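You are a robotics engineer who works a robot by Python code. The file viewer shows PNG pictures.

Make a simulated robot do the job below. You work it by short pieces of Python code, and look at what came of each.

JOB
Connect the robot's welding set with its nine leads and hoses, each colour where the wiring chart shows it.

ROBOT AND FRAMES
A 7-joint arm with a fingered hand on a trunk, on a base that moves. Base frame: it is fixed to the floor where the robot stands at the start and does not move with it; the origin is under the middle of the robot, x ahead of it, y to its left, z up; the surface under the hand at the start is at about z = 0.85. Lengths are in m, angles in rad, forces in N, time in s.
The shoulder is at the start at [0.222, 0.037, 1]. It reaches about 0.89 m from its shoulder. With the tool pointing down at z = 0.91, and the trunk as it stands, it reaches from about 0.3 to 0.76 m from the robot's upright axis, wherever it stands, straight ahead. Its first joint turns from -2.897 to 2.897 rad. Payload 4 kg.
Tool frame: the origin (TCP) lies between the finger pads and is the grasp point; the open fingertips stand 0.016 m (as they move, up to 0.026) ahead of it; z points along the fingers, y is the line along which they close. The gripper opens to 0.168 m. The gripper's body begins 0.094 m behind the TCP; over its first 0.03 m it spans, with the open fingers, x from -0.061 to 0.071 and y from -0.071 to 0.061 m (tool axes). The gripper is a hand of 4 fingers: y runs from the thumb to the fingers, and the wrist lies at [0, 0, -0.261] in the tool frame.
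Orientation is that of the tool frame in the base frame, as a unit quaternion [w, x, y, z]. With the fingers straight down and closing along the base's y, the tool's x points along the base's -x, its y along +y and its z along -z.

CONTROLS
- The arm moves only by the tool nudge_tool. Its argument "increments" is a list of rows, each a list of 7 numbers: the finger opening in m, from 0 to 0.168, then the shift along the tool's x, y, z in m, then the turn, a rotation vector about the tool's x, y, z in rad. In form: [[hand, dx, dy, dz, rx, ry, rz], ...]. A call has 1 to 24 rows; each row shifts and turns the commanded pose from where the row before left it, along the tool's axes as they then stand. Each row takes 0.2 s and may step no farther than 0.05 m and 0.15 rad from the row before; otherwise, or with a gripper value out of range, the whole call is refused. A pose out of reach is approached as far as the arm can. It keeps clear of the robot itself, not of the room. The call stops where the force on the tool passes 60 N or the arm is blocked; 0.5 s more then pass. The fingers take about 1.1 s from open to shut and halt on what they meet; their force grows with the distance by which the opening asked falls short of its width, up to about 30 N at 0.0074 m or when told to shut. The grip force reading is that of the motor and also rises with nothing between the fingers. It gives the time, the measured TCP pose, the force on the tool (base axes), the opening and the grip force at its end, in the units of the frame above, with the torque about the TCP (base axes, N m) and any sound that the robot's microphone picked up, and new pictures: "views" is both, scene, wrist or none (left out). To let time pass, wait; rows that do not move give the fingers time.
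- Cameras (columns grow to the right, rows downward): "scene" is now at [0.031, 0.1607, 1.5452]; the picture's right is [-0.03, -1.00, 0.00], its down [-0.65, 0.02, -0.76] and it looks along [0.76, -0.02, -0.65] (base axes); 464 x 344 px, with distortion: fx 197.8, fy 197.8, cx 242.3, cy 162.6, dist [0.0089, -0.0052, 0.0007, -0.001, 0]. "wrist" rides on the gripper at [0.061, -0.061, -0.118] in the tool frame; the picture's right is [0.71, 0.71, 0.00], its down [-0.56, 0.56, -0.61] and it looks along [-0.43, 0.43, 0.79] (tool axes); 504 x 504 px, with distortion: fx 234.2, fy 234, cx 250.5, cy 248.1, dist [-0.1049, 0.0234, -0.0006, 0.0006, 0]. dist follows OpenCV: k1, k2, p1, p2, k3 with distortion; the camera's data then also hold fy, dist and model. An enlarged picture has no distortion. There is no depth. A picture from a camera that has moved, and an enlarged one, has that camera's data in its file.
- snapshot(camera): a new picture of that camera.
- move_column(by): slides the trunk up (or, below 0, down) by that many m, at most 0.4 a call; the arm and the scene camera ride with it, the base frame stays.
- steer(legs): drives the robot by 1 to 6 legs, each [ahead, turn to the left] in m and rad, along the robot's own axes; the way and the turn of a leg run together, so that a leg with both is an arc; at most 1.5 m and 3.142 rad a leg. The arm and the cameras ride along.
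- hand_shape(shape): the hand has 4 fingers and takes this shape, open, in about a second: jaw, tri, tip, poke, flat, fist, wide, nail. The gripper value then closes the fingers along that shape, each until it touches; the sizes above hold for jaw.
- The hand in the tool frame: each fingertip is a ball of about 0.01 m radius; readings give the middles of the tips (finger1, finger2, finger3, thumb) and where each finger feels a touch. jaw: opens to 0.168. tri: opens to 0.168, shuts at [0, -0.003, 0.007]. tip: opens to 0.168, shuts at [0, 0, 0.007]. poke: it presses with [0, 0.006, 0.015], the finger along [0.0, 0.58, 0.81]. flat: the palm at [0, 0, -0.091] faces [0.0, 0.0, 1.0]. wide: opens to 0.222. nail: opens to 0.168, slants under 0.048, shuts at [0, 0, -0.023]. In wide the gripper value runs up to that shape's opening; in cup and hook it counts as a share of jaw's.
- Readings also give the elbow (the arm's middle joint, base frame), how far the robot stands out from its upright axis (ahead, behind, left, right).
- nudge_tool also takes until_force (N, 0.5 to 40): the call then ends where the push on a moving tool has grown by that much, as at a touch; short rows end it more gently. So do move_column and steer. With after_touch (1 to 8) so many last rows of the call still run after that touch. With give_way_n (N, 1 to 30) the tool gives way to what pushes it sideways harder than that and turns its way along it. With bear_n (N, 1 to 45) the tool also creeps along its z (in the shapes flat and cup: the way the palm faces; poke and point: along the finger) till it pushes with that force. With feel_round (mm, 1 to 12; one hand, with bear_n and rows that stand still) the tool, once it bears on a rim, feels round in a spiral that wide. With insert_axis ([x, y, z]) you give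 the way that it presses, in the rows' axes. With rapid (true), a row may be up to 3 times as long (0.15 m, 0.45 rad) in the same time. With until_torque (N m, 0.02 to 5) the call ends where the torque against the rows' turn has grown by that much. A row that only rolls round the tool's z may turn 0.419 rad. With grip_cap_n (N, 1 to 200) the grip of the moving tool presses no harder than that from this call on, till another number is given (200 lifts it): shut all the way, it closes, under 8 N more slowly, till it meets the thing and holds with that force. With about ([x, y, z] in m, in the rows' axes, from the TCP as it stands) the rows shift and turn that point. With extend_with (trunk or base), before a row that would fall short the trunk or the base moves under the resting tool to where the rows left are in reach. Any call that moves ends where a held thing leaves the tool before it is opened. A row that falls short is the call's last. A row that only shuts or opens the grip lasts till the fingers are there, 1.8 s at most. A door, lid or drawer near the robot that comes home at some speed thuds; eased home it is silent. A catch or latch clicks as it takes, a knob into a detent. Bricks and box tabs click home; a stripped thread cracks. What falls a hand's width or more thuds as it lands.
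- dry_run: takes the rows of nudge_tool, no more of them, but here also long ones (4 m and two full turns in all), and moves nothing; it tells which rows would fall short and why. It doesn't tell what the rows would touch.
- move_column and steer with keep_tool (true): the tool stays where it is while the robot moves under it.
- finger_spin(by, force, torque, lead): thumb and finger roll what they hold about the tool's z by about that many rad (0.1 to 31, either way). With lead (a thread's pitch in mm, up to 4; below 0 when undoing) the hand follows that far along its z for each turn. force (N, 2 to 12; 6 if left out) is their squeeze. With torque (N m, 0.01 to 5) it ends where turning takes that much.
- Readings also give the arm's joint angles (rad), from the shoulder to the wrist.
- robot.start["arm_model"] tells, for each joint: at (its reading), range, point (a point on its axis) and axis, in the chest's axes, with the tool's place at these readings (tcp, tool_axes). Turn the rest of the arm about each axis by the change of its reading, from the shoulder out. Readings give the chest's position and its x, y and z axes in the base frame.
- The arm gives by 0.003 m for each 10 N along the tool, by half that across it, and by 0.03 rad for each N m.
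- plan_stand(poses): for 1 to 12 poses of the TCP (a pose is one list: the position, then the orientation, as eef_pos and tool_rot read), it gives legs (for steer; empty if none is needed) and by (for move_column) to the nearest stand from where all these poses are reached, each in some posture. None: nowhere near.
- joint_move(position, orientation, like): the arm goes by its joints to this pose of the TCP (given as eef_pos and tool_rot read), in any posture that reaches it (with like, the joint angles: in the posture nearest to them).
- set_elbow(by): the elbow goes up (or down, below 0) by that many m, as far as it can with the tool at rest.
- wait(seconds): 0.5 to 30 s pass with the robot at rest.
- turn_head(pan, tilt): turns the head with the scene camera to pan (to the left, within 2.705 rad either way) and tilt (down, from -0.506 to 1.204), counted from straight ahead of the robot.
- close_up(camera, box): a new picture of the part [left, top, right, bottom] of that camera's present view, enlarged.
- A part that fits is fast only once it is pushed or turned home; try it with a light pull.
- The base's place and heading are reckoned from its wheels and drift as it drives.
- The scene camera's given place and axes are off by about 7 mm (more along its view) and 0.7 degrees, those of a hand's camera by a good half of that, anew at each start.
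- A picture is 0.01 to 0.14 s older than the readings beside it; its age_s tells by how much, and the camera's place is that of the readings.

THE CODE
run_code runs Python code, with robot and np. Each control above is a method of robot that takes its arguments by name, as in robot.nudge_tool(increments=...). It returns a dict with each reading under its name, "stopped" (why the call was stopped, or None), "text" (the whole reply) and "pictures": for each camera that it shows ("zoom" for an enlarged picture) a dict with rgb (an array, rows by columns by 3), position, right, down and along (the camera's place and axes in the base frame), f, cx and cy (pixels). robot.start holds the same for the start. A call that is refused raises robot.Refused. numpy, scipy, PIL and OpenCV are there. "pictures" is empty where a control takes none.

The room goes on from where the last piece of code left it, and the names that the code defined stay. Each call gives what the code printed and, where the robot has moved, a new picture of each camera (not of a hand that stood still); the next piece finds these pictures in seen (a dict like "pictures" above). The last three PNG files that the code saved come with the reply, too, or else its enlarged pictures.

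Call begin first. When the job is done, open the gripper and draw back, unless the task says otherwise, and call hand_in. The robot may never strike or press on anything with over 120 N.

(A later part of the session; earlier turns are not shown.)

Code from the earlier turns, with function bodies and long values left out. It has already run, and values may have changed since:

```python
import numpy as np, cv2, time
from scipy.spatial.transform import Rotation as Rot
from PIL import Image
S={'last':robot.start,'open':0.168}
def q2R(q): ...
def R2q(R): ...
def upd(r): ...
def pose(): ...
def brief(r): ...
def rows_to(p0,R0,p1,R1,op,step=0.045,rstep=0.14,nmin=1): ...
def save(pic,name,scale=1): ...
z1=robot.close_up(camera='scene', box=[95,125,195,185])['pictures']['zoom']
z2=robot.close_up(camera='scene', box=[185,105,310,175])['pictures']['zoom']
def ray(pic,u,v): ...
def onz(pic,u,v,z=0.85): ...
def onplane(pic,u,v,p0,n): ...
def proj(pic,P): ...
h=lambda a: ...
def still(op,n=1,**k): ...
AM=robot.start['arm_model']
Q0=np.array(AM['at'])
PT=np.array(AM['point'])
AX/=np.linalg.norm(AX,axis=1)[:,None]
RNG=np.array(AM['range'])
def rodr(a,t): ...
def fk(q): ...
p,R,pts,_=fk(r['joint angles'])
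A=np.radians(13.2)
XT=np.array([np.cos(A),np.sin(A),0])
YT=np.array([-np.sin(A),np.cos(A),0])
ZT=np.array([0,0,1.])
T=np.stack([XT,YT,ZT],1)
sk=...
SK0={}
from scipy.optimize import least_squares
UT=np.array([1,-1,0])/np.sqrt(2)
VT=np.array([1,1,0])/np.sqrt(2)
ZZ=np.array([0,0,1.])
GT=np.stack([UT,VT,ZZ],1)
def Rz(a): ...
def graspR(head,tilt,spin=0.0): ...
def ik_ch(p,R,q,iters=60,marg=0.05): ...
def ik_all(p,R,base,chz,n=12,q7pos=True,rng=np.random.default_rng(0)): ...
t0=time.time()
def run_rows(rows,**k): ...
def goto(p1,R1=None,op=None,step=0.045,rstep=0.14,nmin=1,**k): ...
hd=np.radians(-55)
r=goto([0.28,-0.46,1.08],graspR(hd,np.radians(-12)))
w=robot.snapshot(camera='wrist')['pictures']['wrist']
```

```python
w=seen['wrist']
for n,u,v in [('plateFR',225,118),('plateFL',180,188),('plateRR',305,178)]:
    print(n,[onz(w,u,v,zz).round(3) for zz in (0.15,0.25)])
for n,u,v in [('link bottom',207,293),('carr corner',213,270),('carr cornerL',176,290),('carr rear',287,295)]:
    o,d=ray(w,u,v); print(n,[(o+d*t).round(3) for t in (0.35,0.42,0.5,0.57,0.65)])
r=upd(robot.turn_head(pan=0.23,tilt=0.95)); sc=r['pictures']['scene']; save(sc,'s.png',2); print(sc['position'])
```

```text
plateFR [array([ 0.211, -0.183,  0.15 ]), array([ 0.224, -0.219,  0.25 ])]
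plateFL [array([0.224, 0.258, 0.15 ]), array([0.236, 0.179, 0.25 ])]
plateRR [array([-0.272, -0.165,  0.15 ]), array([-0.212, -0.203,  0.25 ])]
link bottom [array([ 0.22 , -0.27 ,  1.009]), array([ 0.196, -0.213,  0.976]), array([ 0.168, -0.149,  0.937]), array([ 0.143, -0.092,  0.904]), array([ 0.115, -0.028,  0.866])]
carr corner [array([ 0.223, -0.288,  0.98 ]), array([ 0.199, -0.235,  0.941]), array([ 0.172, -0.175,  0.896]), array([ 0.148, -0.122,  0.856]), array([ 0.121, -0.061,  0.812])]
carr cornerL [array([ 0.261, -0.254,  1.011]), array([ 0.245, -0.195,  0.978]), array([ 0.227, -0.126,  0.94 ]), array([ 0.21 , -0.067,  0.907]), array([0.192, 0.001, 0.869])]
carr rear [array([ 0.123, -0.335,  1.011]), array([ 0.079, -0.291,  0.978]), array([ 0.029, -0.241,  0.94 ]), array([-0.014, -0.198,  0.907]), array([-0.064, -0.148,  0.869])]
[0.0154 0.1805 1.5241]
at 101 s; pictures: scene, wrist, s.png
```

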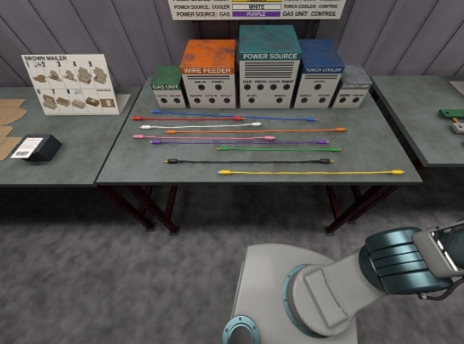

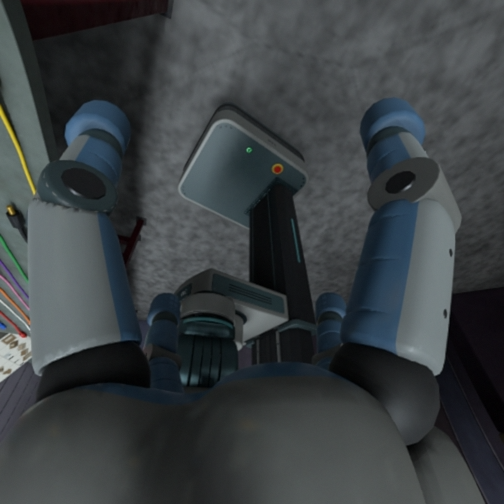

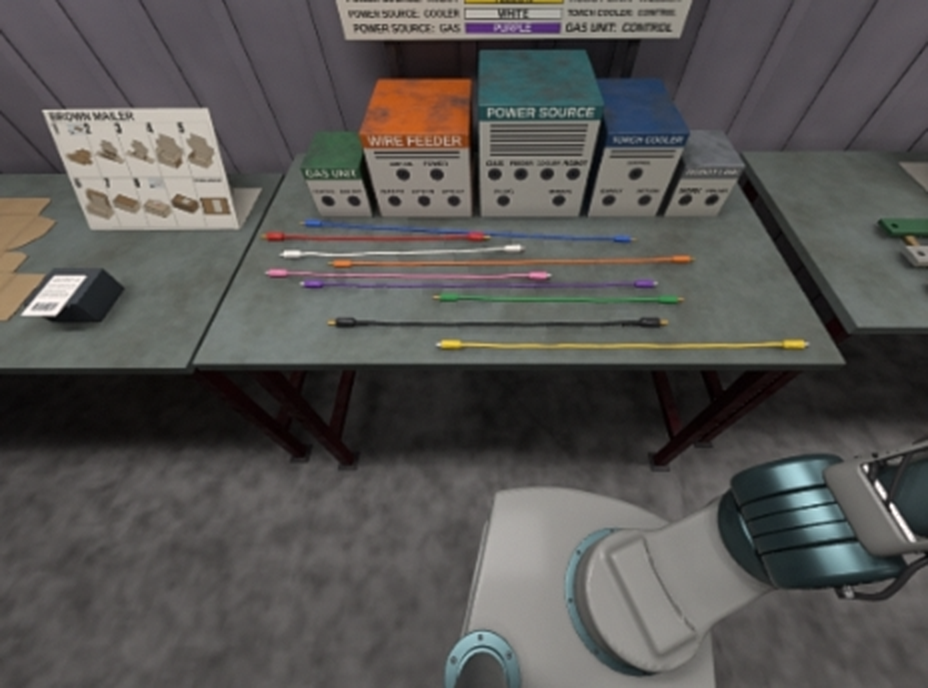

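```python
for n,u,v,zz in [('footL',348,468,0),('footL2',298,459,0),('footR',658,469,0),('footR2',703,446,0),('edgeL',195,365,.85),('edgeR',843,364,.85),('edge nbrL',10,367,.85),('edge nbrR',900,329,.85),('legtopL',275,372,0.8),('legtopR',780,372,0.8)]:
    print(n,T.T@onz(sc,h(u),h(v),zz))
for n,u,v in [('carrFL',497,491),('carrF',580,491),('carrFR',670,520),('carrL',462,635),('carrR',714,680)]:
    print(n,[onz(sc,h(u),h(v),zz).round(3) for zz in (0.88,0.92)])
sc0=robot.start['pictures']['scene']
for n,u,v,zz in [('footL',139,327,0),('footR',313,273,0)]:
    print(n,T.T@onz(sc0,u,v,zz))
```

```text
footL [0.4886 0.6868 0.    ]
footL2 [0.5228 0.8833 0.    ]
footR [ 0.4831 -0.4779  0.    ]
footR2 [ 0.5703 -0.675   0.    ]
edgeL [0.4447 0.7363 0.85  ]
edgeR [ 0.4454 -0.5286  0.85  ]
edge nbrL [0.4412 1.0934 0.85  ]
edge nbrR [ 0.5291 -0.692   0.85  ]
legtopL [0.4564 0.6065 0.8   ]
legtopR [ 0.4552 -0.4397  0.8   ]
carrFL [array([0.163, 0.196, 0.88 ]), array([0.154, 0.195, 0.92 ])]
carrF [array([0.192, 0.072, 0.88 ]), array([0.181, 0.079, 0.92 ])]
carrFR [array([ 0.182, -0.062,  0.88 ]), array([ 0.172, -0.046,  0.92 ])]
carrL [array([-0.017,  0.203,  0.88 ]), array([-0.015,  0.202,  0.92 ])]
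carrR [array([ 0.011, -0.107,  0.88 ]), array([ 0.011, -0.089,  0.92 ])]
footL [0.4942 0.6852 0.    ]
footR [ 0.4971 -0.4967  0.    ]
at 101 s; pictures: none, as the robot has not moved
```

```python
r=goto([0.06,-0.42,1.17],graspR(np.radians(-90),0.0),op=0.168); brief(r); print(r['joint angles'],r['stands out'])
hd0=r['robot x, y, heading'][2]
r=upd(robot.steer(legs=[[0,A-hd0],[0.175,0],[0,np.pi/2]])); brief(r); print(r['robot x, y, heading'],r['joint angles'])
r=upd(robot.turn_head(pan=-np.pi/2,tilt=0.8)); sc=r['pictures']['scene']; print(sc['position'])
```

```text
t 102.3 pos [0.059, -0.4185, 1.1712] q [0.002, -0.381, 0.925, -0.002] F [1.0, 0.6, -0.6] M [0.02, 0.03, -0.02] open 0.1671 gf 0.1 stop None
[1.239, 0.532, -0.164, 1.555, 0.033, 1.752, 2.126] [0.255, 0.255, 0.267, 0.535]
t 108.3 pos [0.5612, 0.2053, 1.1702] q [-0.001, 0.966, -0.26, -0.002] F [-0.8, -0.2, -0.4] M [-0.01, -0.02, -0.03] open 0.1671 gf 0.0 stop None
[0.1741, 0.0409, 1.832] [1.236, 0.539, -0.164, 1.559, 0.012, 1.751, 2.142]
[ 0.1131 -0.0378  1.5369]
at 111 s; pictures: scene, wrist
```

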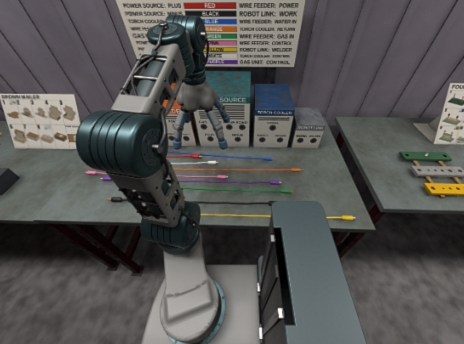

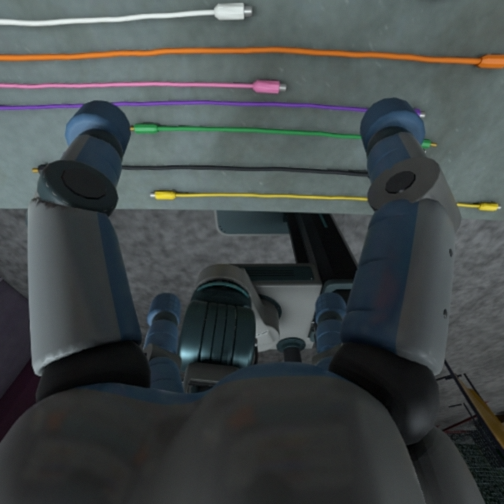

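```python
w=seen['wrist']; p,R=pose()
def tool_pic(w,p,R):
    d=dict(w); d['position']=R.T@(w['position']-p)
    for k in ('right','down','along'): d[k]=R.T@w[k]
    return d
wt=tool_pic(w,p,R); print(wt['position'],wt['right'],wt['down'],wt['along'])
for n,u,v,p0,nn in [('thumb kn .04',133,207,[0.01,0,0],[1,0,0]),('f1 kn .04',349,201,[0,-0.01,0],[0,1,0]),('thumb kn .02',145*504/464,198*504/464,[0.01,0,0],[1,0,0]),('f1 kn .02',299*504/464,198*504/464,[0,-0.01,0],[0,1,0]),('thumb kn open',83,183,[0.01,0,0],[1,0,0]),('f1 base',385,400,[0,-0.01,0],[0,1,0])]:
    print(n,onplane(wt,u,v,np.array(p0),np.array(nn,float)))
sc=seen['scene']
a=onz(sc,5,222.5);b=onz(sc,372,229.5); print(a,b,np.degrees(np.arctan2((b-a)[0],-(b-a)[1])),T.T@a,T.T@b)
zs=[robot.close_up(camera='wrist',box=[u-30,v-30,u+30,v+30])['pictures']['zoom'] for u,v in [(232,30),(268,87),(147,129),(165,196)]]
Image.fromarray(np.hstack([z['rgb'] for z in zs])).save('z.png'); print(zs[0]['rgb'].shape,zs[0]['f'])
```

```text
[ 0.0609 -0.0598 -0.1189] [ 0.7065  0.7077 -0.0008] [-0.5594  0.5577 -0.6133] [-0.4336  0.4337  0.7899]
thumb kn .04 [ 0.01   -0.0622 -0.0532]
f1 kn .04 [ 0.0597 -0.01   -0.0457]
thumb kn .02 [ 0.01   -0.0545 -0.0489]
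f1 kn .02 [ 0.05   -0.01   -0.0437]
thumb kn open [ 0.01   -0.0769 -0.0575]
f1 base [ 0.0456 -0.01   -0.1048]
[0.2285 0.9092 0.85  ] [ 0.5532 -0.4087  0.85  ] 13.844478370015082 [0.43  0.833 0.85 ] [ 0.4453 -0.5242  0.85  ]
(504, 504, 3) 1569.7
at 111 s; pictures: none, as the robot has not moved
```

View /workdir/runs/start0/z.png

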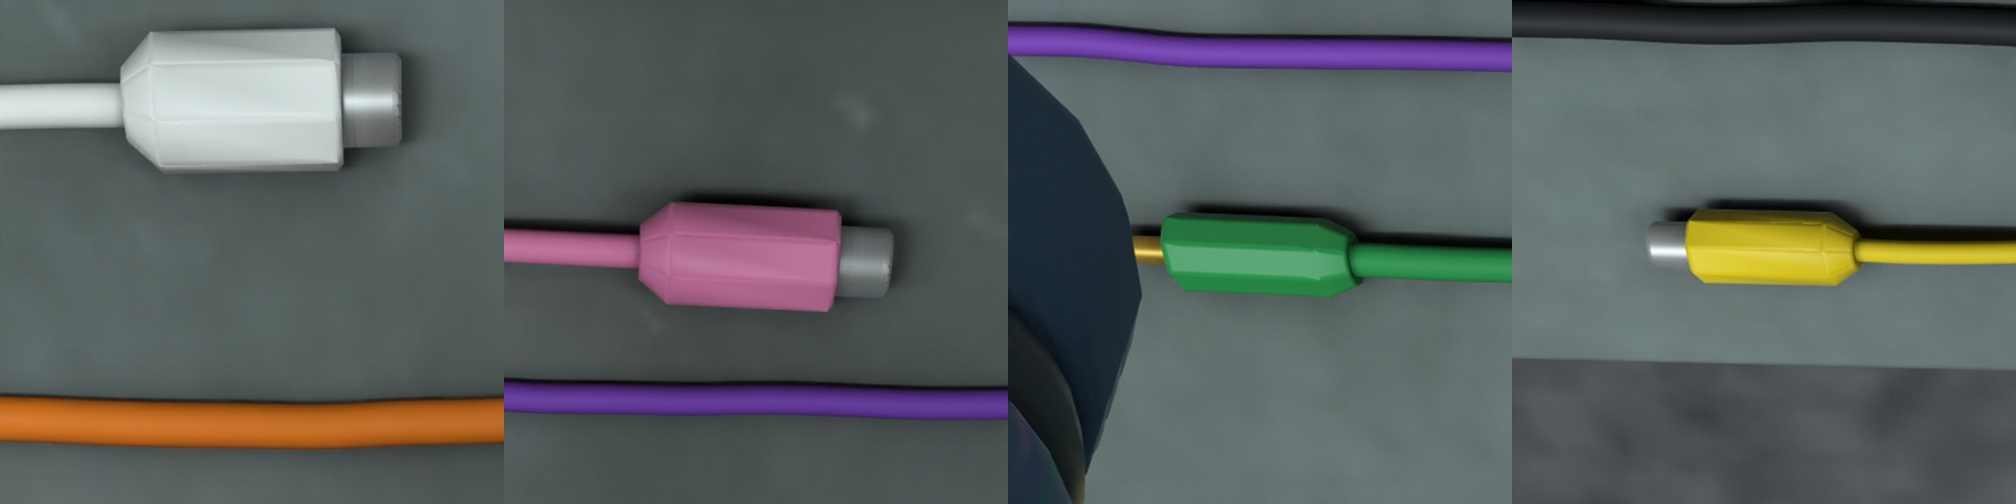

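```python
W={'A':np.radians(13.6),'o':np.array([0.,0,0])}   # base = o + Rz(A) @ table
def t2b(p): return W['o']+Rz(W['A'])@np.array(p,float)
def b2t(p): return Rz(W['A']).T@(np.array(p,float)-W['o'])
def tpose():
    p,R=pose(); return b2t(p),Rz(W['A']).T@R
UNITS=[(0.457,0.592,0.995),(0.200,0.436,1.075),(-0.08,0.179,1.135),(-0.28,-0.098,1.08),(-0.44,-0.298,1.0)]
XP=0.886; ZTAB=0.85
def hand_spheres(op):
    rt=0.0085+op/2; rk=0.05+0.17*op
    Sp=[]
    for d in ([1,0,0],[0,1,0],[-1,0,0],[0,-1,0]):
        d=np.array(d,float); tip=d*rt+[0,0,0.007]; kn=d*rk+[0,0,-0.047]; ba=d*0.046+[0,0,-0.105]
        for s,rr in ((0,0.009),(0.33,0.010),(0.66,0.011),(1,0.014)): Sp.append(np.r_[tip+(kn-tip)*s,rr])
        for s in (0.5,1): Sp.append(np.r_[kn+(ba-kn)*s,0.016])
    Sp+=[[0,0,-0.14,0.06],[0.067,-0.067,-0.128,0.022],[0,0,-0.2,0.06],[0,0,-0.261,0.075],[0,0,-0.32,0.06]]
    return np.array(Sp)
def clear(pt,Rt,op):
    Sp=hand_spheres(op); C=pt+Sp[:,:3]@Rt.T; rr=Sp[:,3]
    dt=np.hypot(np.maximum(0.44-C[:,0],0),np.maximum(C[:,2]-ZTAB,0))-rr
    du=np.min([np.sqrt(np.maximum(XP-C[:,0],0)**2+np.maximum(np.maximum(y0-C[:,1],C[:,1]-y1),0)**2+np.maximum(C[:,2]-zt,0)**2) for y0,y1,zt in UNITS],0)-rr
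    return dt.min(),du.min()
def path_clear(p0,R0,p1,R1,op,n=12):
    rv=Rot.from_matrix(R0.T@R1).as_rotvec()
    return np.min([clear(p0+(p1-p0)*s,R0@Rot.from_rotvec(rv*s).as_matrix(),op) for s in np.linspace(0,1,n)],0)
def tgo(pt,Rt=None,op=None,mt=0.02,mu=0.015,dry=True,**k):
    p0,R0=tpose(); pt=np.array(pt,float)
    if Rt is None: Rt=R0
    o=S['open'] if op is None else op
    c=path_clear(p0,R0,pt,Rt,max(o,S['last']['opening'])); c0=clear(p0,R0,max(o,S['last']['opening']))
    if c[0]<min(mt,c0[0]-0.001) or c[1]<min(mu,c0[1]-0.001): raise RuntimeError(f'clearance {c}')
    if dry:
        p,R=pose(); rows=rows_to(p,R,t2b(pt),Rz(W['A'])@Rt,o)
        tx=robot.dry_run(increments=rows[:24])['text']
        if not tx.startswith('every row is in reach'): raise RuntimeError(tx)
    return goto(t2b(pt),Rz(W['A'])@Rt,op,**k)
D=np.radians
def grab(cam='wrist'):
    r=robot.snapshot(camera=cam); return r['pictures'][cam]
CAL=[]
poses=[([0.70,0.08,1.10],0,55),([0.72,0.05,1.02],0,70),([0.74,0.12,1.00],-25,60),([0.74,-0.02,1.00],30,60),([0.78,0.05,0.98],0,45),([0.64,0.05,0.98],0,65),([0.72,0.25,1.02],20,65),([0.70,-0.12,1.02],-10,65)]
for pt,hd,tl in poses:
    try:
        r=tgo(pt,graspR(D(hd),D(tl)))
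    except RuntimeError as e:
        print(pt,e); continue
    r=upd(robot.wait(seconds=0.5))
    w=grab(); CAL.append((w,)+pose()); print(tpose()[0],r['joint angles'],r['elbow'],r['chest position'][2],r['ft_force'])
ims=[c[0]['rgb'][:300] for c in CAL]
while len(ims)%3: ims.append(ims[0]*0)
Image.fromarray(np.vstack([np.hstack(ims[i:i+3]) for i in range(0,len(ims),3)])).save('cal.png')
```

```text
[0.7007 0.081  1.1007] [1.358, 0.429, -0.648, 2.559, -0.164, 0.278, 2.286] [0.1739, 0.1666, 1.3123] 1.0808 [-0.2, 0.2, -0.4]
[0.7199 0.0514 1.0186] [0.517, 1.892, 0.284, 2.365, -0.843, -0.424, 1.588] [0.2882, 0.1997, 1.3221] 1.0806 [-0.3, 0.4, -0.2]
[0.7394 0.1198 1.0014] [0.267, 1.229, 0.3, 2.145, 0.482, -0.258, 2.773] [0.2618, 0.299, 1.3209] 1.0806 [0.2, 0.3, 0.8]
[ 0.74   -0.0208  0.9979] [1.138, 1.532, 0.49, 1.948, -1.168, 0.353, 1.41] [0.3845, 0.0894, 1.287] 1.0753 [0.4, 0.6, -0.1]
[0.7794 0.048  0.9801] [0.745, 1.339, 0.251, 2.028, -0.347, 0.133, 2.044] [0.3296, 0.222, 1.3221] 1.0753 [0.0, -0.3, 0.6]
[0.6404 0.0502 0.9806] [0.337, 2.253, 0.288, 2.491, -0.927, -0.323, 1.389] [0.2473, 0.1841, 1.3171] 1.076 [0.0, -0.5, -0.1]
[0.7204 0.2514 1.0183] [0.26, 1.66, 0.223, 2.267, -0.637, -0.311, 1.808] [0.2477, 0.2541, 1.3221] 1.0744 [-0.1, -0.3, -0.1]
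[ 0.7002 -0.1188  1.0233] [0.682, 2.035, 0.365, 2.063, -0.838, -0.119, 1.688] [0.3047, 0.1524, 1.3062] 1.0742 [0.3, 0.1, 0.4]
at 129 s; pictures: scene, wrist, cal.png
```

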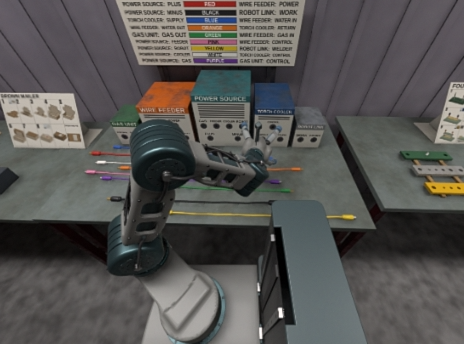

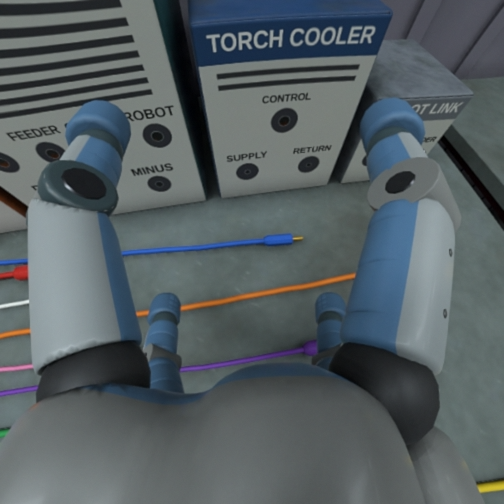

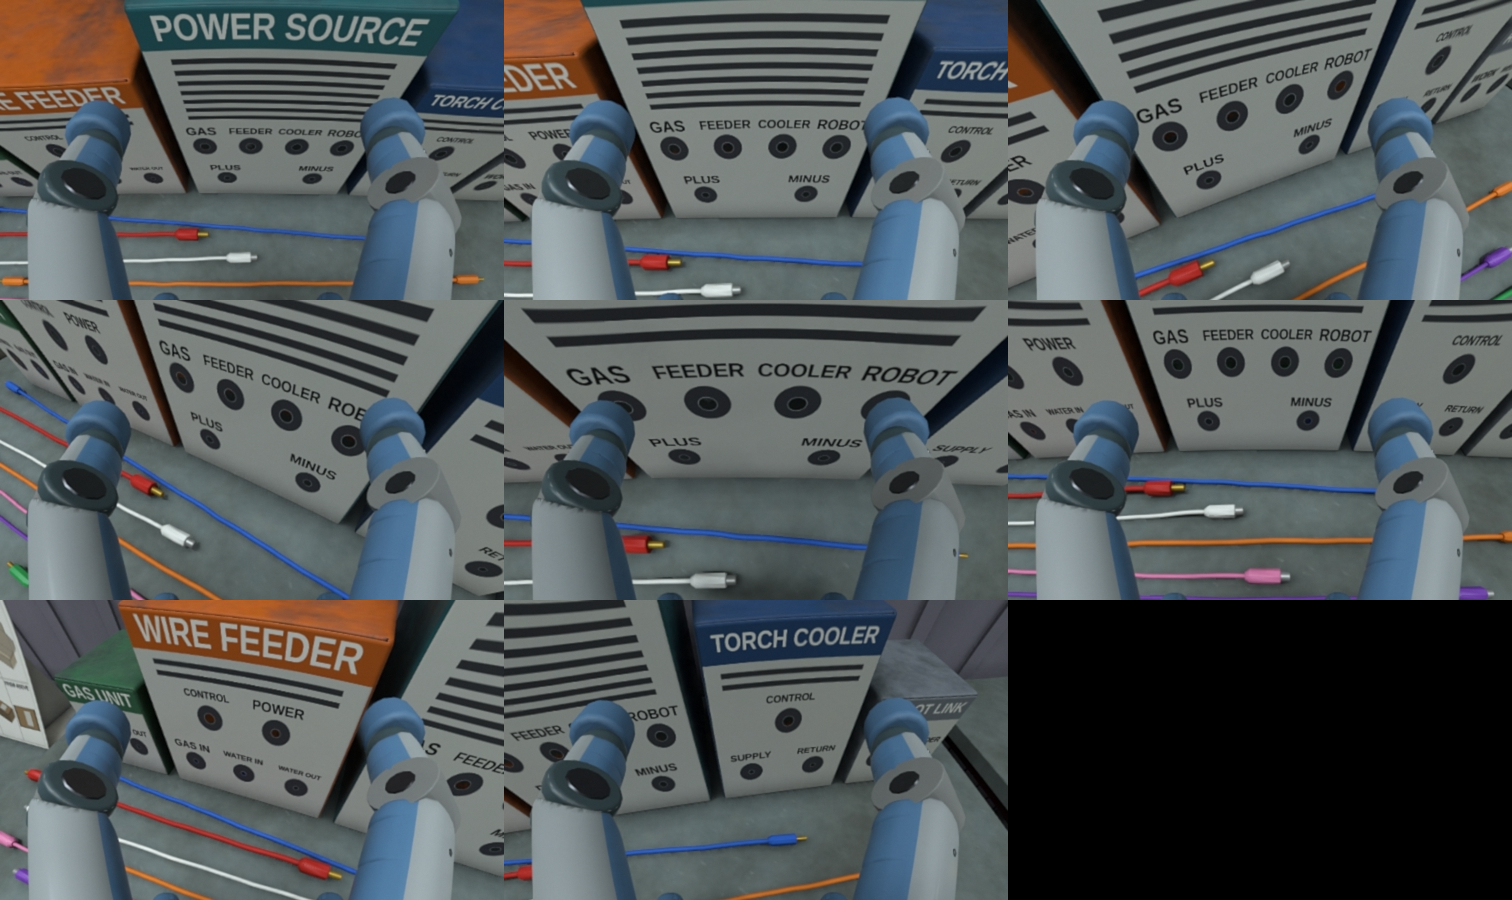

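```python
from scipy import ndimage as ndi
CC={'wrist':np.zeros(6),'scene':np.zeros(6)}
def corr(pic,c):
    d=dict(pic); M=np.stack([pic['right'],pic['down'],pic['along']],1)
    U,_,Vt=np.linalg.svd(M); M=U@Vt
    d['position']=pic['position']+M@c[:3]; M=M@Rot.from_rotvec(c[3:]).as_matrix()
    d['right'],d['down'],d['along']=M.T; return d
def tpic(pic,cam='wrist'):
    d=corr(pic,CC[cam]); B=Rz(W['A'])
    d['position']=b2t(d['position'])
    for k in ('right','down','along'): d[k]=B.T@d[k]
    return d
def rectify(pic,c,ex,ey,hx,hy,res):
    xs=np.arange(-hx,hx+1e-9,res); ys=np.arange(-hy,hy+1e-9,res)
    G=np.array(c)+xs[None,:,None]*np.array(ex)+ys[:,None,None]*np.array(ey)
    P=G.reshape(-1,3)-pic['position']; X=P@pic['right'];Y=P@pic['down'];Z=P@pic['along']
    Z=np.where(Z>1e-3,Z,1e-3); x=X/Z;y=Y/Z
    if 'dist' in pic:
        k1,k2,p1,p2,k3=pic['dist']; r2=x*x+y*y; f=1+k1*r2+k2*r2*r2
        x,y=x*f+2*p1*x*y+p2*(r2+2*x*x), y*f+p1*(r2+2*y*y)+2*p2*x*y
        x=np.where(r2>4,1e3,x)
    u=(pic['f']*x+pic['cx']).reshape(G.shape[:2]).astype(np.float32); v=(pic.get('fy',pic['f'])*y+pic['cy']).reshape(G.shape[:2]).astype(np.float32)
    return cv2.remap(np.ascontiguousarray(pic['rgb']),u,v,cv2.INTER_CUBIC,borderValue=(255,0,255)),G
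def fitcircle(P):
    Am=np.c_[2*P,np.ones(len(P))]; s=np.linalg.lstsq(Am,(P**2).sum(1),rcond=None)[0]
    return s[:2],np.sqrt(s[2]+s[0]**2+s[1]**2)
def find_socket(tp,c,hw=0.036,res=0.00025):
    im,G=rectify(tp,c,[0,-1,0],[0,0,-1],hw,hw,res)
    g=im.astype(float).mean(2); g=ndi.gaussian_filter(g,1.5)
    hi=np.percentile(g,70); lo=np.percentile(g,8); th=(hi+lo)/2
    m=ndi.binary_fill_holes(g<th); m=ndi.binary_opening(m,np.ones((3,3)),iterations=12)
    lab,n=ndi.label(m); best=None
    for i in range(1,n+1):
        ar=(lab==i).sum()*res*res
        if not 0.55e-3<ar<1.1e-3: continue
        cy,cx=ndi.center_of_mass(lab==i)
        for it in range(2):
            an=np.linspace(0,2*np.pi,72,endpoint=False); rr=np.arange(0.011,0.021,res/2)/res
            prof=ndi.map_coordinates(g,[cy+np.outer(np.sin(an),rr),cx+np.outer(np.cos(an),rr)],order=1,mode='nearest')
            gr=np.gradient(ndi.gaussian_filter1d(prof,3,axis=1),axis=1); k=gr.argmax(1)
            P=np.c_[cx+np.cos(an)*rr[k],cy+np.sin(an)*rr[k]]
            (cx,cy),rad=fitcircle(P); e=np.abs(np.hypot(P[:,0]-cx,P[:,1]-cy)-rad)*res
        if np.sqrt((e**2).mean())<0.0007:
            best=(np.array(c)+np.array([0,-1,0])*(cx*res-hw)+np.array([0,0,-1])*(cy*res-hw),rad*res,np.sqrt((e**2).mean()))
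    return best
SK={k:np.array([XP,v[1],v[2]]) for k,v in SK0.items()}
def collect():
    obs=[]
    for i,(w,p,R) in enumerate(CAL):
        tp=tpic(w)
        for n,c in SK.items():
            if (c-tp['position'])@tp['along']<0.05 or np.linalg.norm(c-tp['position'])>0.45: continue
            u,v=proj(tp,c)[0]
            if not(15<u<490 and 15<v<300): continue
            b=find_socket(tp,c)
            if b: obs.append((i,n,proj(tp,b[0])[0],b))
    return obs
obs=collect(); print(len(obs))
def ba(obs):
    names=sorted({o[1] for o in obs}); ix={n:i for i,n in enumerate(names)}
    def res(x):
        CC['wrist']=x[:6]; tps=[tpic(c[0]) for c in CAL]
        L=x[6:].reshape(-1,3)
        out=[(proj(tps[i],L[ix[n]])[0]-uv)/0.3 for i,n,uv,b in obs]
        return np.r_[np.concatenate(out),x[:3]/0.004,x[3:6]/0.008,(L[:,0]-L[:,0].mean())/0.01]
    x0=np.r_[CC['wrist'],np.concatenate([SK[n] for n in names])]
    s=least_squares(res,x0,loss='soft_l1'); rr=res(s.x)[:2*len(obs)]*0.3
    cov=np.linalg.inv(s.jac.T@s.jac)
    print('cam',s.x[:6],'sd',np.sqrt(np.diag(cov))[:6],'rms px',np.sqrt((rr**2).mean()))
    return {n:s.x[6:].reshape(-1,3)[ix[n]] for n in names}
L=ba(obs)
for n in L: print(n,L[n],sum(o[1]==n for o in obs),np.mean([o[3][1] for o in obs if o[1]==n]).round(4))
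```

```text
51
cam [ 0.0032 -0.0041 -0.0039 -0.0018  0.0018  0.0087] sd [0.0006 0.0006 0.001  0.0018 0.0018 0.0018] rms px 0.46620693965921417
P_COOLER [0.8779 0.0148 0.9864] 6 0.0168
P_FEEDER [0.8791 0.0773 0.9858] 6 0.0168
P_GAS [0.8804 0.14   0.9855] 5 0.0166
P_MINUS [ 0.8771 -0.0243  0.9116] 7 0.0166
P_PLUS [0.8801 0.1164 0.9099] 6 0.0164
P_ROBOT [ 0.8766 -0.047   0.9871] 5 0.0166
T_CTRL [ 0.8726 -0.1934  0.9883] 4 0.0167
T_RET [ 0.8715 -0.2377  0.9145] 2 0.0169
T_SUP [ 0.878  -0.1491  0.9077] 1 0.0166
W_CTRL [0.878  0.3549 0.9883] 1 0.0164
W_GAS [0.878  0.3888 0.915 ] 1 0.0162
W_POWER [0.8817 0.277  0.985 ] 3 0.0164
W_WIN [0.878  0.3154 0.9138] 1 0.0163
W_WOUT [0.8816 0.2414 0.91  ] 3 0.0163
at 129 s; pictures: none, as the robot has not moved
```

```python
for it in range(2):
    good=[n for n in L if sum(o[1]==n for o in obs)>=2]
    k=np.polyfit([L[n][1] for n in good],[L[n][0] for n in good],1)
    for n in SK:
        if n in good: SK[n]=L[n].copy()
        else: SK[n]=np.array([np.polyval(k,SK0[n][1]),SK0[n][1]-0.003,SK0[n][2]+0.0105])
    obs=collect(); L=ba(obs); print(len(obs),k)
for n in L: print(n,L[n],sum(o[1]==n for o in obs),np.mean([o[3][1] for o in obs if o[1]==n]).round(4))
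for i in range(len(CAL)):
    tp=tpic(CAL[i][0]); e=np.array([proj(tp,L[n])[0]-uv for j,n,uv,b in obs if j==i]); print(i,len(e),e.mean(0).round(2),e.std(0).round(2))
```

```text
cam [ 0.0032 -0.0041 -0.0039 -0.0018  0.0018  0.0087] sd [0.0006 0.0006 0.001  0.0018 0.0017 0.0018] rms px 0.4652016844352338
51 [0.0205 0.8771]
cam [ 0.0032 -0.0041 -0.0039 -0.0018  0.0018  0.0087] sd [0.0006 0.0006 0.001  0.0018 0.0018 0.0018] rms px 0.4655196808173939
51 [0.0205 0.8771]
P_COOLER [0.8779 0.0148 0.9864] 6 0.016
P_FEEDER [0.8792 0.0773 0.9858] 6 0.016
P_GAS [0.8804 0.14   0.9855] 5 0.016
P_MINUS [ 0.8771 -0.0243  0.9116] 7 0.0158
P_PLUS [0.8801 0.1164 0.9099] 6 0.0157
P_ROBOT [ 0.8765 -0.0471  0.9871] 5 0.016
T_CTRL [ 0.8725 -0.1934  0.9883] 4 0.0159
T_RET [ 0.8715 -0.2376  0.9145] 2 0.0158
T_SUP [ 0.8779 -0.1491  0.9077] 1 0.0158
W_CTRL [0.8779 0.3548 0.9883] 1 0.0161
W_GAS [0.8779 0.3888 0.915 ] 1 0.0159
W_POWER [0.8816 0.277  0.985 ] 3 0.0158
W_WIN [0.8779 0.3154 0.9138] 1 0.0159
W_WOUT [0.8816 0.2414 0.91  ] 3 0.0156
0 7 [-0.12  0.18] [0.14 0.11]
1 7 [0.43 0.51] [0.32 0.18]
2 7 [0.14 0.14] [0.12 0.25]
3 8 [0.09 0.17] [0.2  0.17]
4 4 [-0.48 -0.08] [0.13 0.11]
5 8 [-0.41 -0.84] [0.35 0.47]
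6 5 [ 0.01 -0.2 ] [0.07 0.28]
7 5 [ 0.2  -0.79] [0.17 0.44]
at 129 s; pictures: none, as the robot has not moved
```

```python
HIGH={n for n in SK0 if SK0[n][2]>0.95}
def ba2(obs,sp=0.0004,sr=0.002):
    names=sorted({o[1] for o in obs}); ix={n:i for i,n in enumerate(names)}; nL=len(names); nP=len(CAL)
    def lm(x):
        return {n:Rz(x[6])@np.array([x[7],x[10+ix[n]],x[9] if n in HIGH else x[8]]) for n in names}
    def res(x):
        tps=[]
        for i,c in enumerate(CAL):
            CC['wrist']=x[:6]+x[10+nL+6*i:16+nL+6*i]; tps.append(tpic(c[0]))
        Lm=lm(x); pp=x[10+nL:].reshape(-1,6)
        out=[(proj(tps[i],Lm[n])[0]-uv)/0.15 for i,n,uv,b in obs]
        return np.r_[np.concatenate(out),x[:3]/0.004,x[3:6]/0.008,(pp/[sp,sp,sp,sr,sr,sr]).ravel()]
    x0=np.r_[CC['wrist'],0,0.878,0.91,0.985,[SK[n][1] for n in names],np.zeros(6*nP)]
    s=least_squares(res,x0); rr=res(s.x)[:2*len(obs)]*0.15
    cov=np.linalg.inv(s.jac.T@s.jac); CC['wrist']=s.x[:6].copy()
    print('cam',s.x[:6],'sd',np.sqrt(np.diag(cov))[:10],'rms px',np.sqrt((rr**2).mean())); print('dA deg',np.degrees(s.x[6]),'X,zl,zh',s.x[7:10]); print(s.x[10+nL:].reshape(-1,6))
    return s.x,dict(zip(names,s.x[10:10+nL]))
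x,Ys=ba2(obs); print({k:round(float(v),4) for k,v in Ys.items()})
r=tgo([0.60,0.0,1.05],graspR(0,0),op=0.03)
r=tgo([0.575,0.0,0.93]); w=grab(); tp=tpic(w)
im,G=rectify(tp,[0.575,0,0.86],[0,-1,0],[-1,0,0],0.1,0.1,0.0005); Image.fromarray(im).save('top.png'); print(r['fingertips'])
```

```text
cam [ 0.0042 -0.0026  0.0014 -0.0048 -0.0049  0.0048] sd [0.0008 0.0008 0.0015 0.0015 0.0013 0.0022 0.0025 0.0007 0.0015 0.0015] rms px 0.04362355774865075
dA deg -0.6290306679656632 X,zl,zh [0.8768 0.9055 0.9807]
[[ 0.0001  0.0001 -0.0003 -0.0005 -0.      0.0013]
 [ 0.0004  0.0004  0.0003 -0.0036  0.0008  0.0002]
 [ 0.0002  0.0002  0.0002 -0.0014  0.0008  0.0009]
 [-0.      0.0001 -0.0001  0.0008 -0.0015  0.0001]
 [-0.0006 -0.0002 -0.      0.001  -0.0021 -0.0015]
 [-0.0002 -0.0006  0.0004  0.0017  0.0005 -0.0011]
 [-0.     -0.0001 -0.0001  0.0008  0.0002 -0.0004]
 [ 0.0002 -0.0001 -0.0004  0.0009  0.001   0.0008]]
{'P_COOLER': 0.0259, 'P_FEEDER': 0.0881, 'P_GAS': 0.1502, 'P_MINUS': -0.013, 'P_PLUS': 0.1273, 'P_ROBOT': -0.0361, 'T_CTRL': -0.1832, 'T_RET': -0.2282, 'T_SUP': -0.138, 'W_CTRL': 0.3676, 'W_GAS': 0.4029, 'W_POWER': 0.2875, 'W_WIN': 0.3278, 'W_WOUT': 0.2524}
[[0.024, -0.0002, 0.0063], [0.0004, 0.0249, 0.0069], [-0.0244, -0.0005, 0.0064], [-0.0002, -0.0242, 0.0074]]
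at 133 s; pictures: scene, wrist, top.png
```

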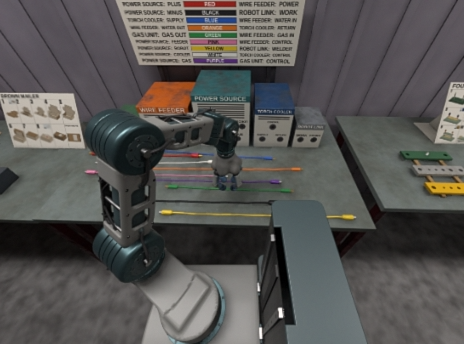

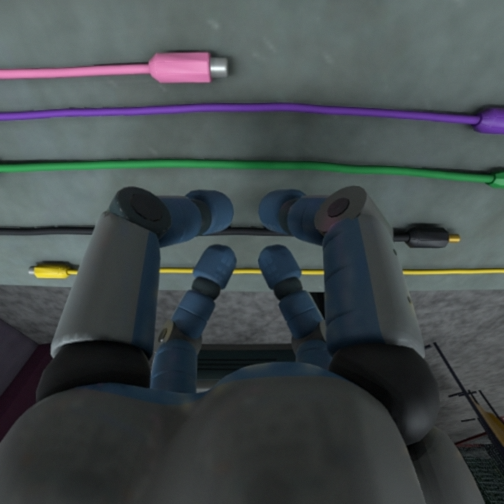

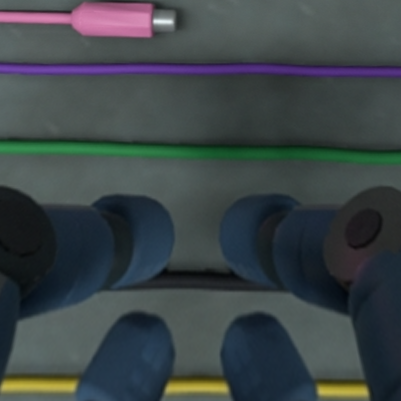

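```python
W['A']+=x[6]; XP=float(x[7]); ZL,ZH=float(x[8]),float(x[9])
kk=np.polyfit([SK0[n][1] for n in Ys],[Ys[n] for n in Ys],1); print(kk)
SK={n:np.array([XP,Ys.get(n,np.polyval(kk,SK0[n][1])),ZH if n in HIGH else ZL]) for n in SK0}
UNITS=[(a+0.008,b+0.008,c+0.005) for a,b,c in UNITS]
r=tgo([0.567,0.0,0.895],op=0.015)
def move_t(d,op=None,step=0.004,**k):
    p,R=pose(); d=Rz(W['A'])@np.array(d,float); o=S['open'] if op is None else op; S['open']=o
    n=max(1,int(np.ceil(np.linalg.norm(d)/step)))
    return run_rows([[float(o)]+[float(v) for v in R.T@d/n]+[0,0,0]]*n,**k)
r=move_t([0,0,-0.04],step=0.002,until_force=2.0); print(r['text']); print(tpose()[0])
r=upd(robot.wait(seconds=0.5)); print(r['text'])
```

```text
[1.0086 0.0069]
STOPPED stopped in row 15: the force on the tool changed by as much as was asked; the commanded pose now lies on the row's line, as far along as the tool got
t: 136.6
eef_pos: [0.5558, 0.1265, 0.8669]
tool_rot: [-0.001, 0.963, -0.269, 0.0]
ft_force: [0.1, 0.2, 1.1]
moment: [0.0, 0.0, 0.0]
opening: 0.016
gripper_force: 0.1
shape: jaw
fingertips: [[0.017, 0.0003, 0.0057], [0.0004, 0.0166, 0.0064], [-0.0173, 0.0001, 0.0061], [0.0002, -0.0167, 0.0062]]
touch: [-, -, [-0.0165, 0.0025, 0.0181], -]
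joint angles: [0.602, 1.588, 0.403, 1.939, -0.003, 0.798, 1.759]
elbow: [0.3377, 0.2083, 1.2992]
joints allow a turn about the tool's z of: [1.222, -4.712]
trunk travel left (down, up): [-0.559, 0.031]
robot x, y, heading: [0.1741, 0.0409, 1.832]
stands out: [0.284, 0.26, 0.267, 0.509]
chest position: [0.1714, 0.0399, 1.0742]
chest axes: [[-0.2589, 0.9659, 0.0], [-0.9659, -0.2589, 0.0], [0.0, 0.0, 1.0]]
head pan, tilt: [-1.571, 0.799]
stopped in row 15: the force on the tool changed by as much as was asked; the commanded pose now lies on the row's line, as far along as the tool got
[ 0.57   -0.0015  0.8669]
t: 137.1
eef_pos: [0.5559, 0.1265, 0.8669]
tool_rot: [-0.001, 0.963, -0.269, 0.0]
ft_force: [-0.6, 0.6, 1.4]
mean force: [-0.26, 0.15, 0.22]
moment: [0.0, -0.01, 0.01]
opening: 0.0161
gripper_force: 0.1
shape: jaw
fingertips: [[0.017, 0.0003, 0.0057], [0.0004, 0.0166, 0.0064], [-0.0173, 0.0001, 0.0061], [0.0002, -0.0167, 0.0062]]
touch: [-, -, [-0.0168, 0.002, 0.018], -]
joint angles: [0.602, 1.588, 0.403, 1.939, -0.003, 0.798, 1.759]
elbow: [0.3377, 0.2083, 1.2992]
trunk travel left (down, up): [-0.559, 0.031]
robot x, y, heading: [0.1741, 0.0409, 1.832]
stands out: [0.284, 0.26, 0.267, 0.509]
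chest position: [0.1714, 0.0399, 1.0742]
chest axes: [[-0.2589, 0.9659, 0.0], [-0.9659, -0.2589, 0.0], [0.0, 0.0, 1.0]]
head pan, tilt: [-1.571, 0.799]
at 137 s; pictures: scene, wrist
```

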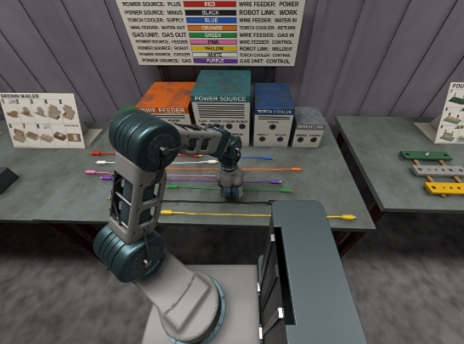

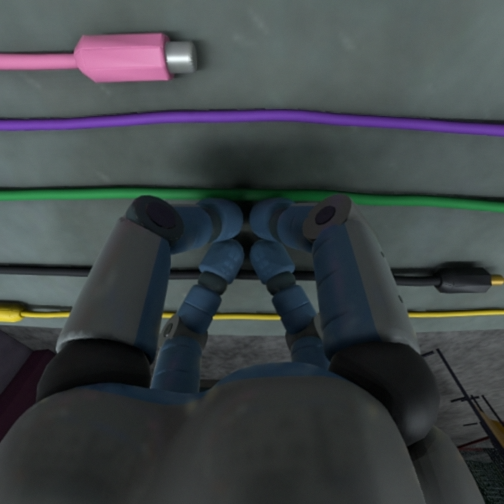

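```python
ZTAB=0.8495
from PIL import ImageDraw
def zoom_at(c,size,cam='wrist',pic=None):
    if pic is None: pic=grab(cam)
    tp=tpic(pic,cam); u,v=proj(tp,np.array(c,float))[0]
    hw=max(size/2*pic['f']/((np.array(c)-tp['position'])@tp['along']),20)
    H,Wd=pic['rgb'].shape[:2]
    box=[max(0,u-hw),max(0,v-hw),min(Wd,u+hw),min(H,v+hw)]
    return robot.close_up(camera=cam,box=[int(round(b)) for b in box])['pictures']['zoom']
def topview(tp,c,hd=0.0,hx=0.04,hy=0.05,res=0.0002,grid=0.01):
    a=np.array([np.cos(hd),np.sin(hd),0]); rt=np.array([a[1],-a[0],0])
    im,G=rectify(tp,c,rt,-a,hx,hy,res); im=Image.fromarray(im); d=ImageDraw.Draw(im,'RGBA')
    for k in range(-int(hx/grid+1e-6),int(hx/grid+1e-6)+1):
        xx=(hx+k*grid)/res; d.line([xx,0,xx,im.height],fill=(255,255,0,130 if k==0 else 45)); d.text((xx+2,2),f'{k*grid*1000:.0f}',fill=(255,255,0,255))
    for k in range(-int(hy/grid+1e-6),int(hy/grid+1e-6)+1):
        yy=(hy-k*grid)/res; d.line([0,yy,im.width,yy],fill=(255,255,0,130 if k==0 else 45)); d.text((2,yy+2),f'{k*grid*1000:.0f}',fill=(255,255,0,255))
    return np.array(im)
r=move_t([0,0,0.1],step=0.04)
ims=[]
for nm,c,R_ in [('white',[0.755,0.105],0.0095),('red',[0.795,0.195],0.010),('blue',[0.785,-0.168],0.0075)]:
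    r=tgo([c[0]-0.035,c[1],0.95],graspR(0,D(25)),op=0.12); r=upd(robot.wait(seconds=0.5))
    cc=[c[0],c[1],ZTAB+R_]; z=zoom_at(cc,0.11); ims.append(topview(tpic(z),cc,-np.pi/2,0.025,0.045,0.000125,0.005))
Image.fromarray(np.hstack(ims)).save('plugs.png')
```

```text
at 144 s; pictures: scene, wrist, plugs.png
```

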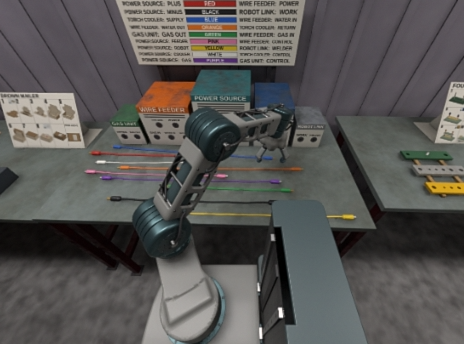

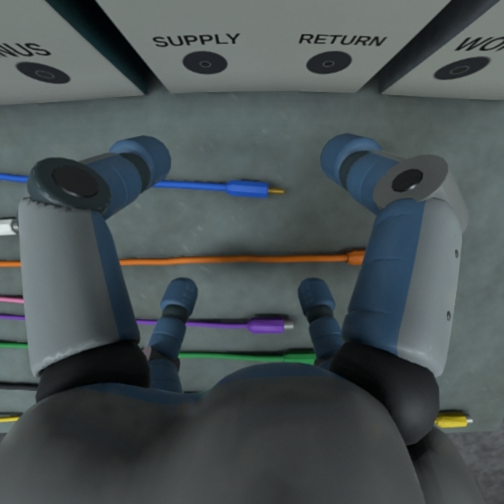

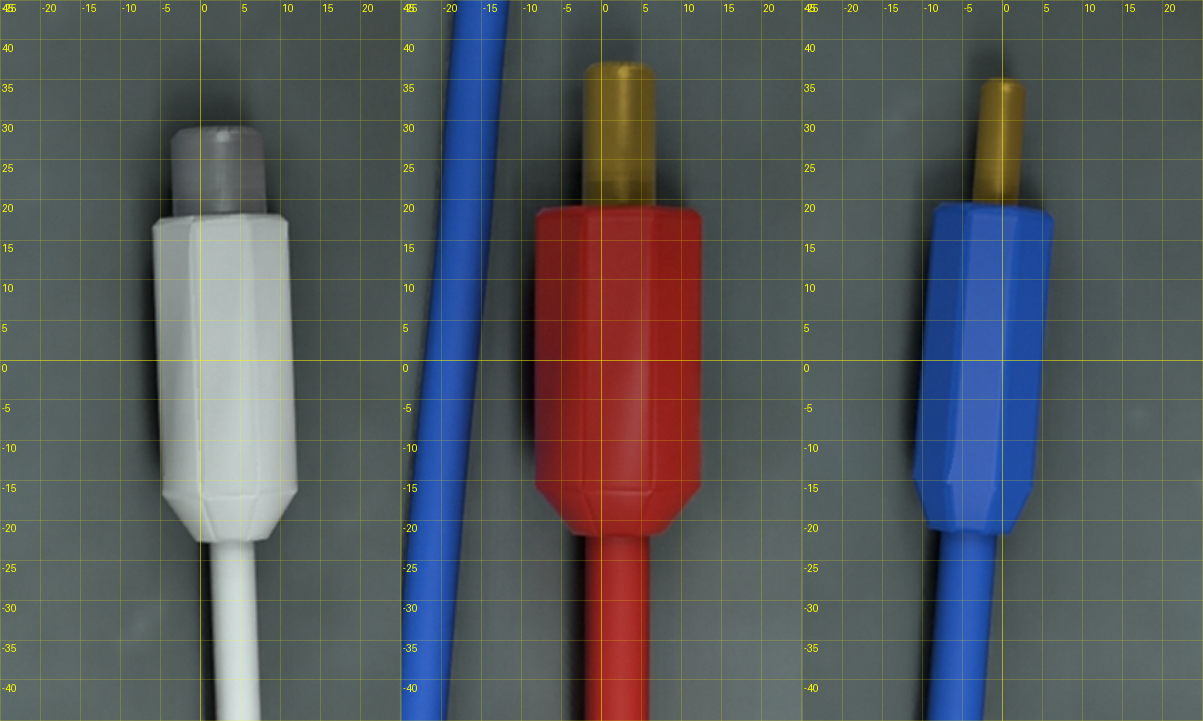

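```python
TYP={'hose':dict(R=0.0072,pr=0.0028,pl=0.016,cr=0.0035),'power':dict(R=0.0101,pr=0.0045,pl=0.018,cr=0.004),'ctrl':dict(R=0.0083,pr=0.0059,pl=0.011,cr=0.0027)}
KIND=dict(red='power',black='power',blue='hose',orange='hose',green='hose',pink='ctrl',yellow='ctrl',white='ctrl',purple='ctrl')
RHO=0.0095
def op_for_s(s): return 2*(s*np.sqrt(2)-0.0085)
def pinch_tool(s): return -s*UT+0.007*ZZ
def settle(pt,Rt=None,n=2,tol=0.0005):
    for i in range(n):
        p0,R0=tpose()
        if Rt is None: Rt=R0
        if np.linalg.norm(p0-pt)<tol and np.linalg.norm(Rot.from_matrix(R0.T@Rt).as_rotvec())<0.006: break
        goto(t2b(pt),Rz(W['A'])@Rt)
def info():
    r=S['last']; p,R=tpose(); print('tcp',p,'F',Rz(W['A']).T@np.array(r['ft_force']),'op',r['opening'],'gf',r['gripper_force'],'q',r['joint angles'])
def tips():
    r=S['last']; print('tips uvz',(np.array(r['fingertips'])@GT*1000).round(1).tolist())
    if r.get('touch'): print('touch uvz',[None if not isinstance(t,(list,tuple)) else (np.array(t)@GT*1000).round(1).tolist() for t in r['touch']])
r=tgo([0.68,0.0,1.03],graspR(0,D(30)),op=0.07)
r=tgo([0.62,0.2,0.99],graspR(D(50),D(40)))
r=tgo([0.605,0.25,0.93],graspR(D(90),D(45))); info()
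r=upd(robot.wait(seconds=0.5))
cc=[0.603,0.262,ZTAB+0.0072]; z=zoom_at(cc,0.11); Image.fromarray(topview(tpic(z),cc,np.pi/2,0.04,0.05,0.0002,0.005)).save('top.png')
```

```text
tcp [0.6035 0.2522 0.931 ] F [-0.5924  0.5469  0.    ] op 0.0686 gf 0.1 q [0.707, 1.45, 0.525, 1.944, -1.093, 0.824, 1.018]
at 150 s; pictures: scene, wrist, top.png
```

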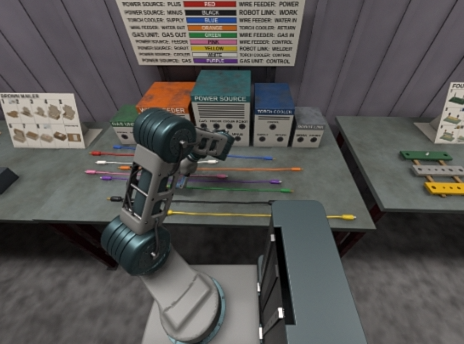

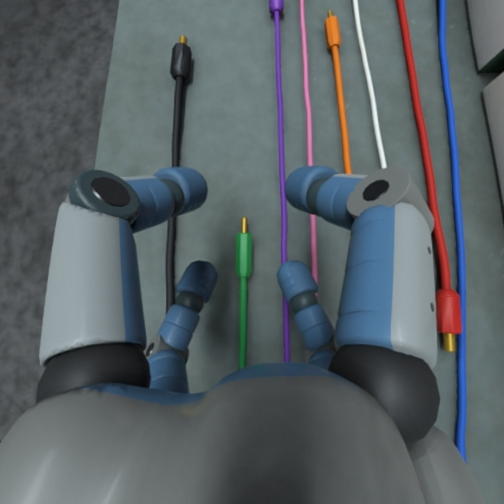

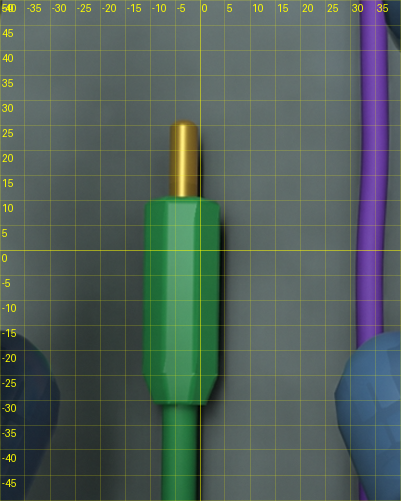

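```python
def descend(Sh,hd,col,tilt=D(45),back=0.031,gap=0.004,zax=None):
    Rp=TYP[KIND[col]]['R']; s0=Rp+RHO+gap; op=op_for_s(s0)
    a=np.array([np.cos(hd),np.sin(hd),0]); Rt=graspR(hd,tilt)
    P=np.array([Sh[0],Sh[1],ZTAB+0.011+0.014])-a*(back+gap*np.cos(tilt))
    pt=P-Rt@pinch_tool(s0)
    tgo(pt+[0,0,0.015],Rt,op=op,mt=0.005,mu=0.004); settle(pt+[0,0,0.015],Rt); tgo(pt,Rt,mt=0.003,mu=0.004,dry=False); settle(pt,Rt)
    r=move_t([0,0,-0.02],step=0.0015,until_force=3.0)
    p,R=tpose(); print('pinch height',(p+R@pinch_tool(s0))[2]-ZTAB,'xy err',(p-pt)[:2]); tips()
    return r
r=descend([0.5994,0.2723],D(90),'green'); info()
z=robot.close_up(camera='wrist',box=[170,130,330,290])['pictures']['zoom']; save(z,'z.png')
```

```text
STOPPED stopped in row 13: the force on the tool changed by as much as was asked; the commanded pose now lies on the row's line, as far along as the tool got
pinch height 0.01192545984559823 xy err [-0.0003 -0.0023]
tips uvz [[20.4, 21.4, 6.5], [-22.0, 21.6, 5.9], [-20.9, -21.3, 5.5], [20.7, -21.3, 7.6]]
touch uvz [None, [-26.7, 17.7, 17.7], [-26.6, -17.8, 17.3], None]
tcp [0.5991 0.2459 0.881 ] F [-0.4872  0.1122  1.3   ] op 0.0414 gf 0.2 q [0.675, 1.491, 0.639, 1.963, -0.965, 0.754, 0.841]
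at 156 s; pictures: scene, wrist, z.png
```

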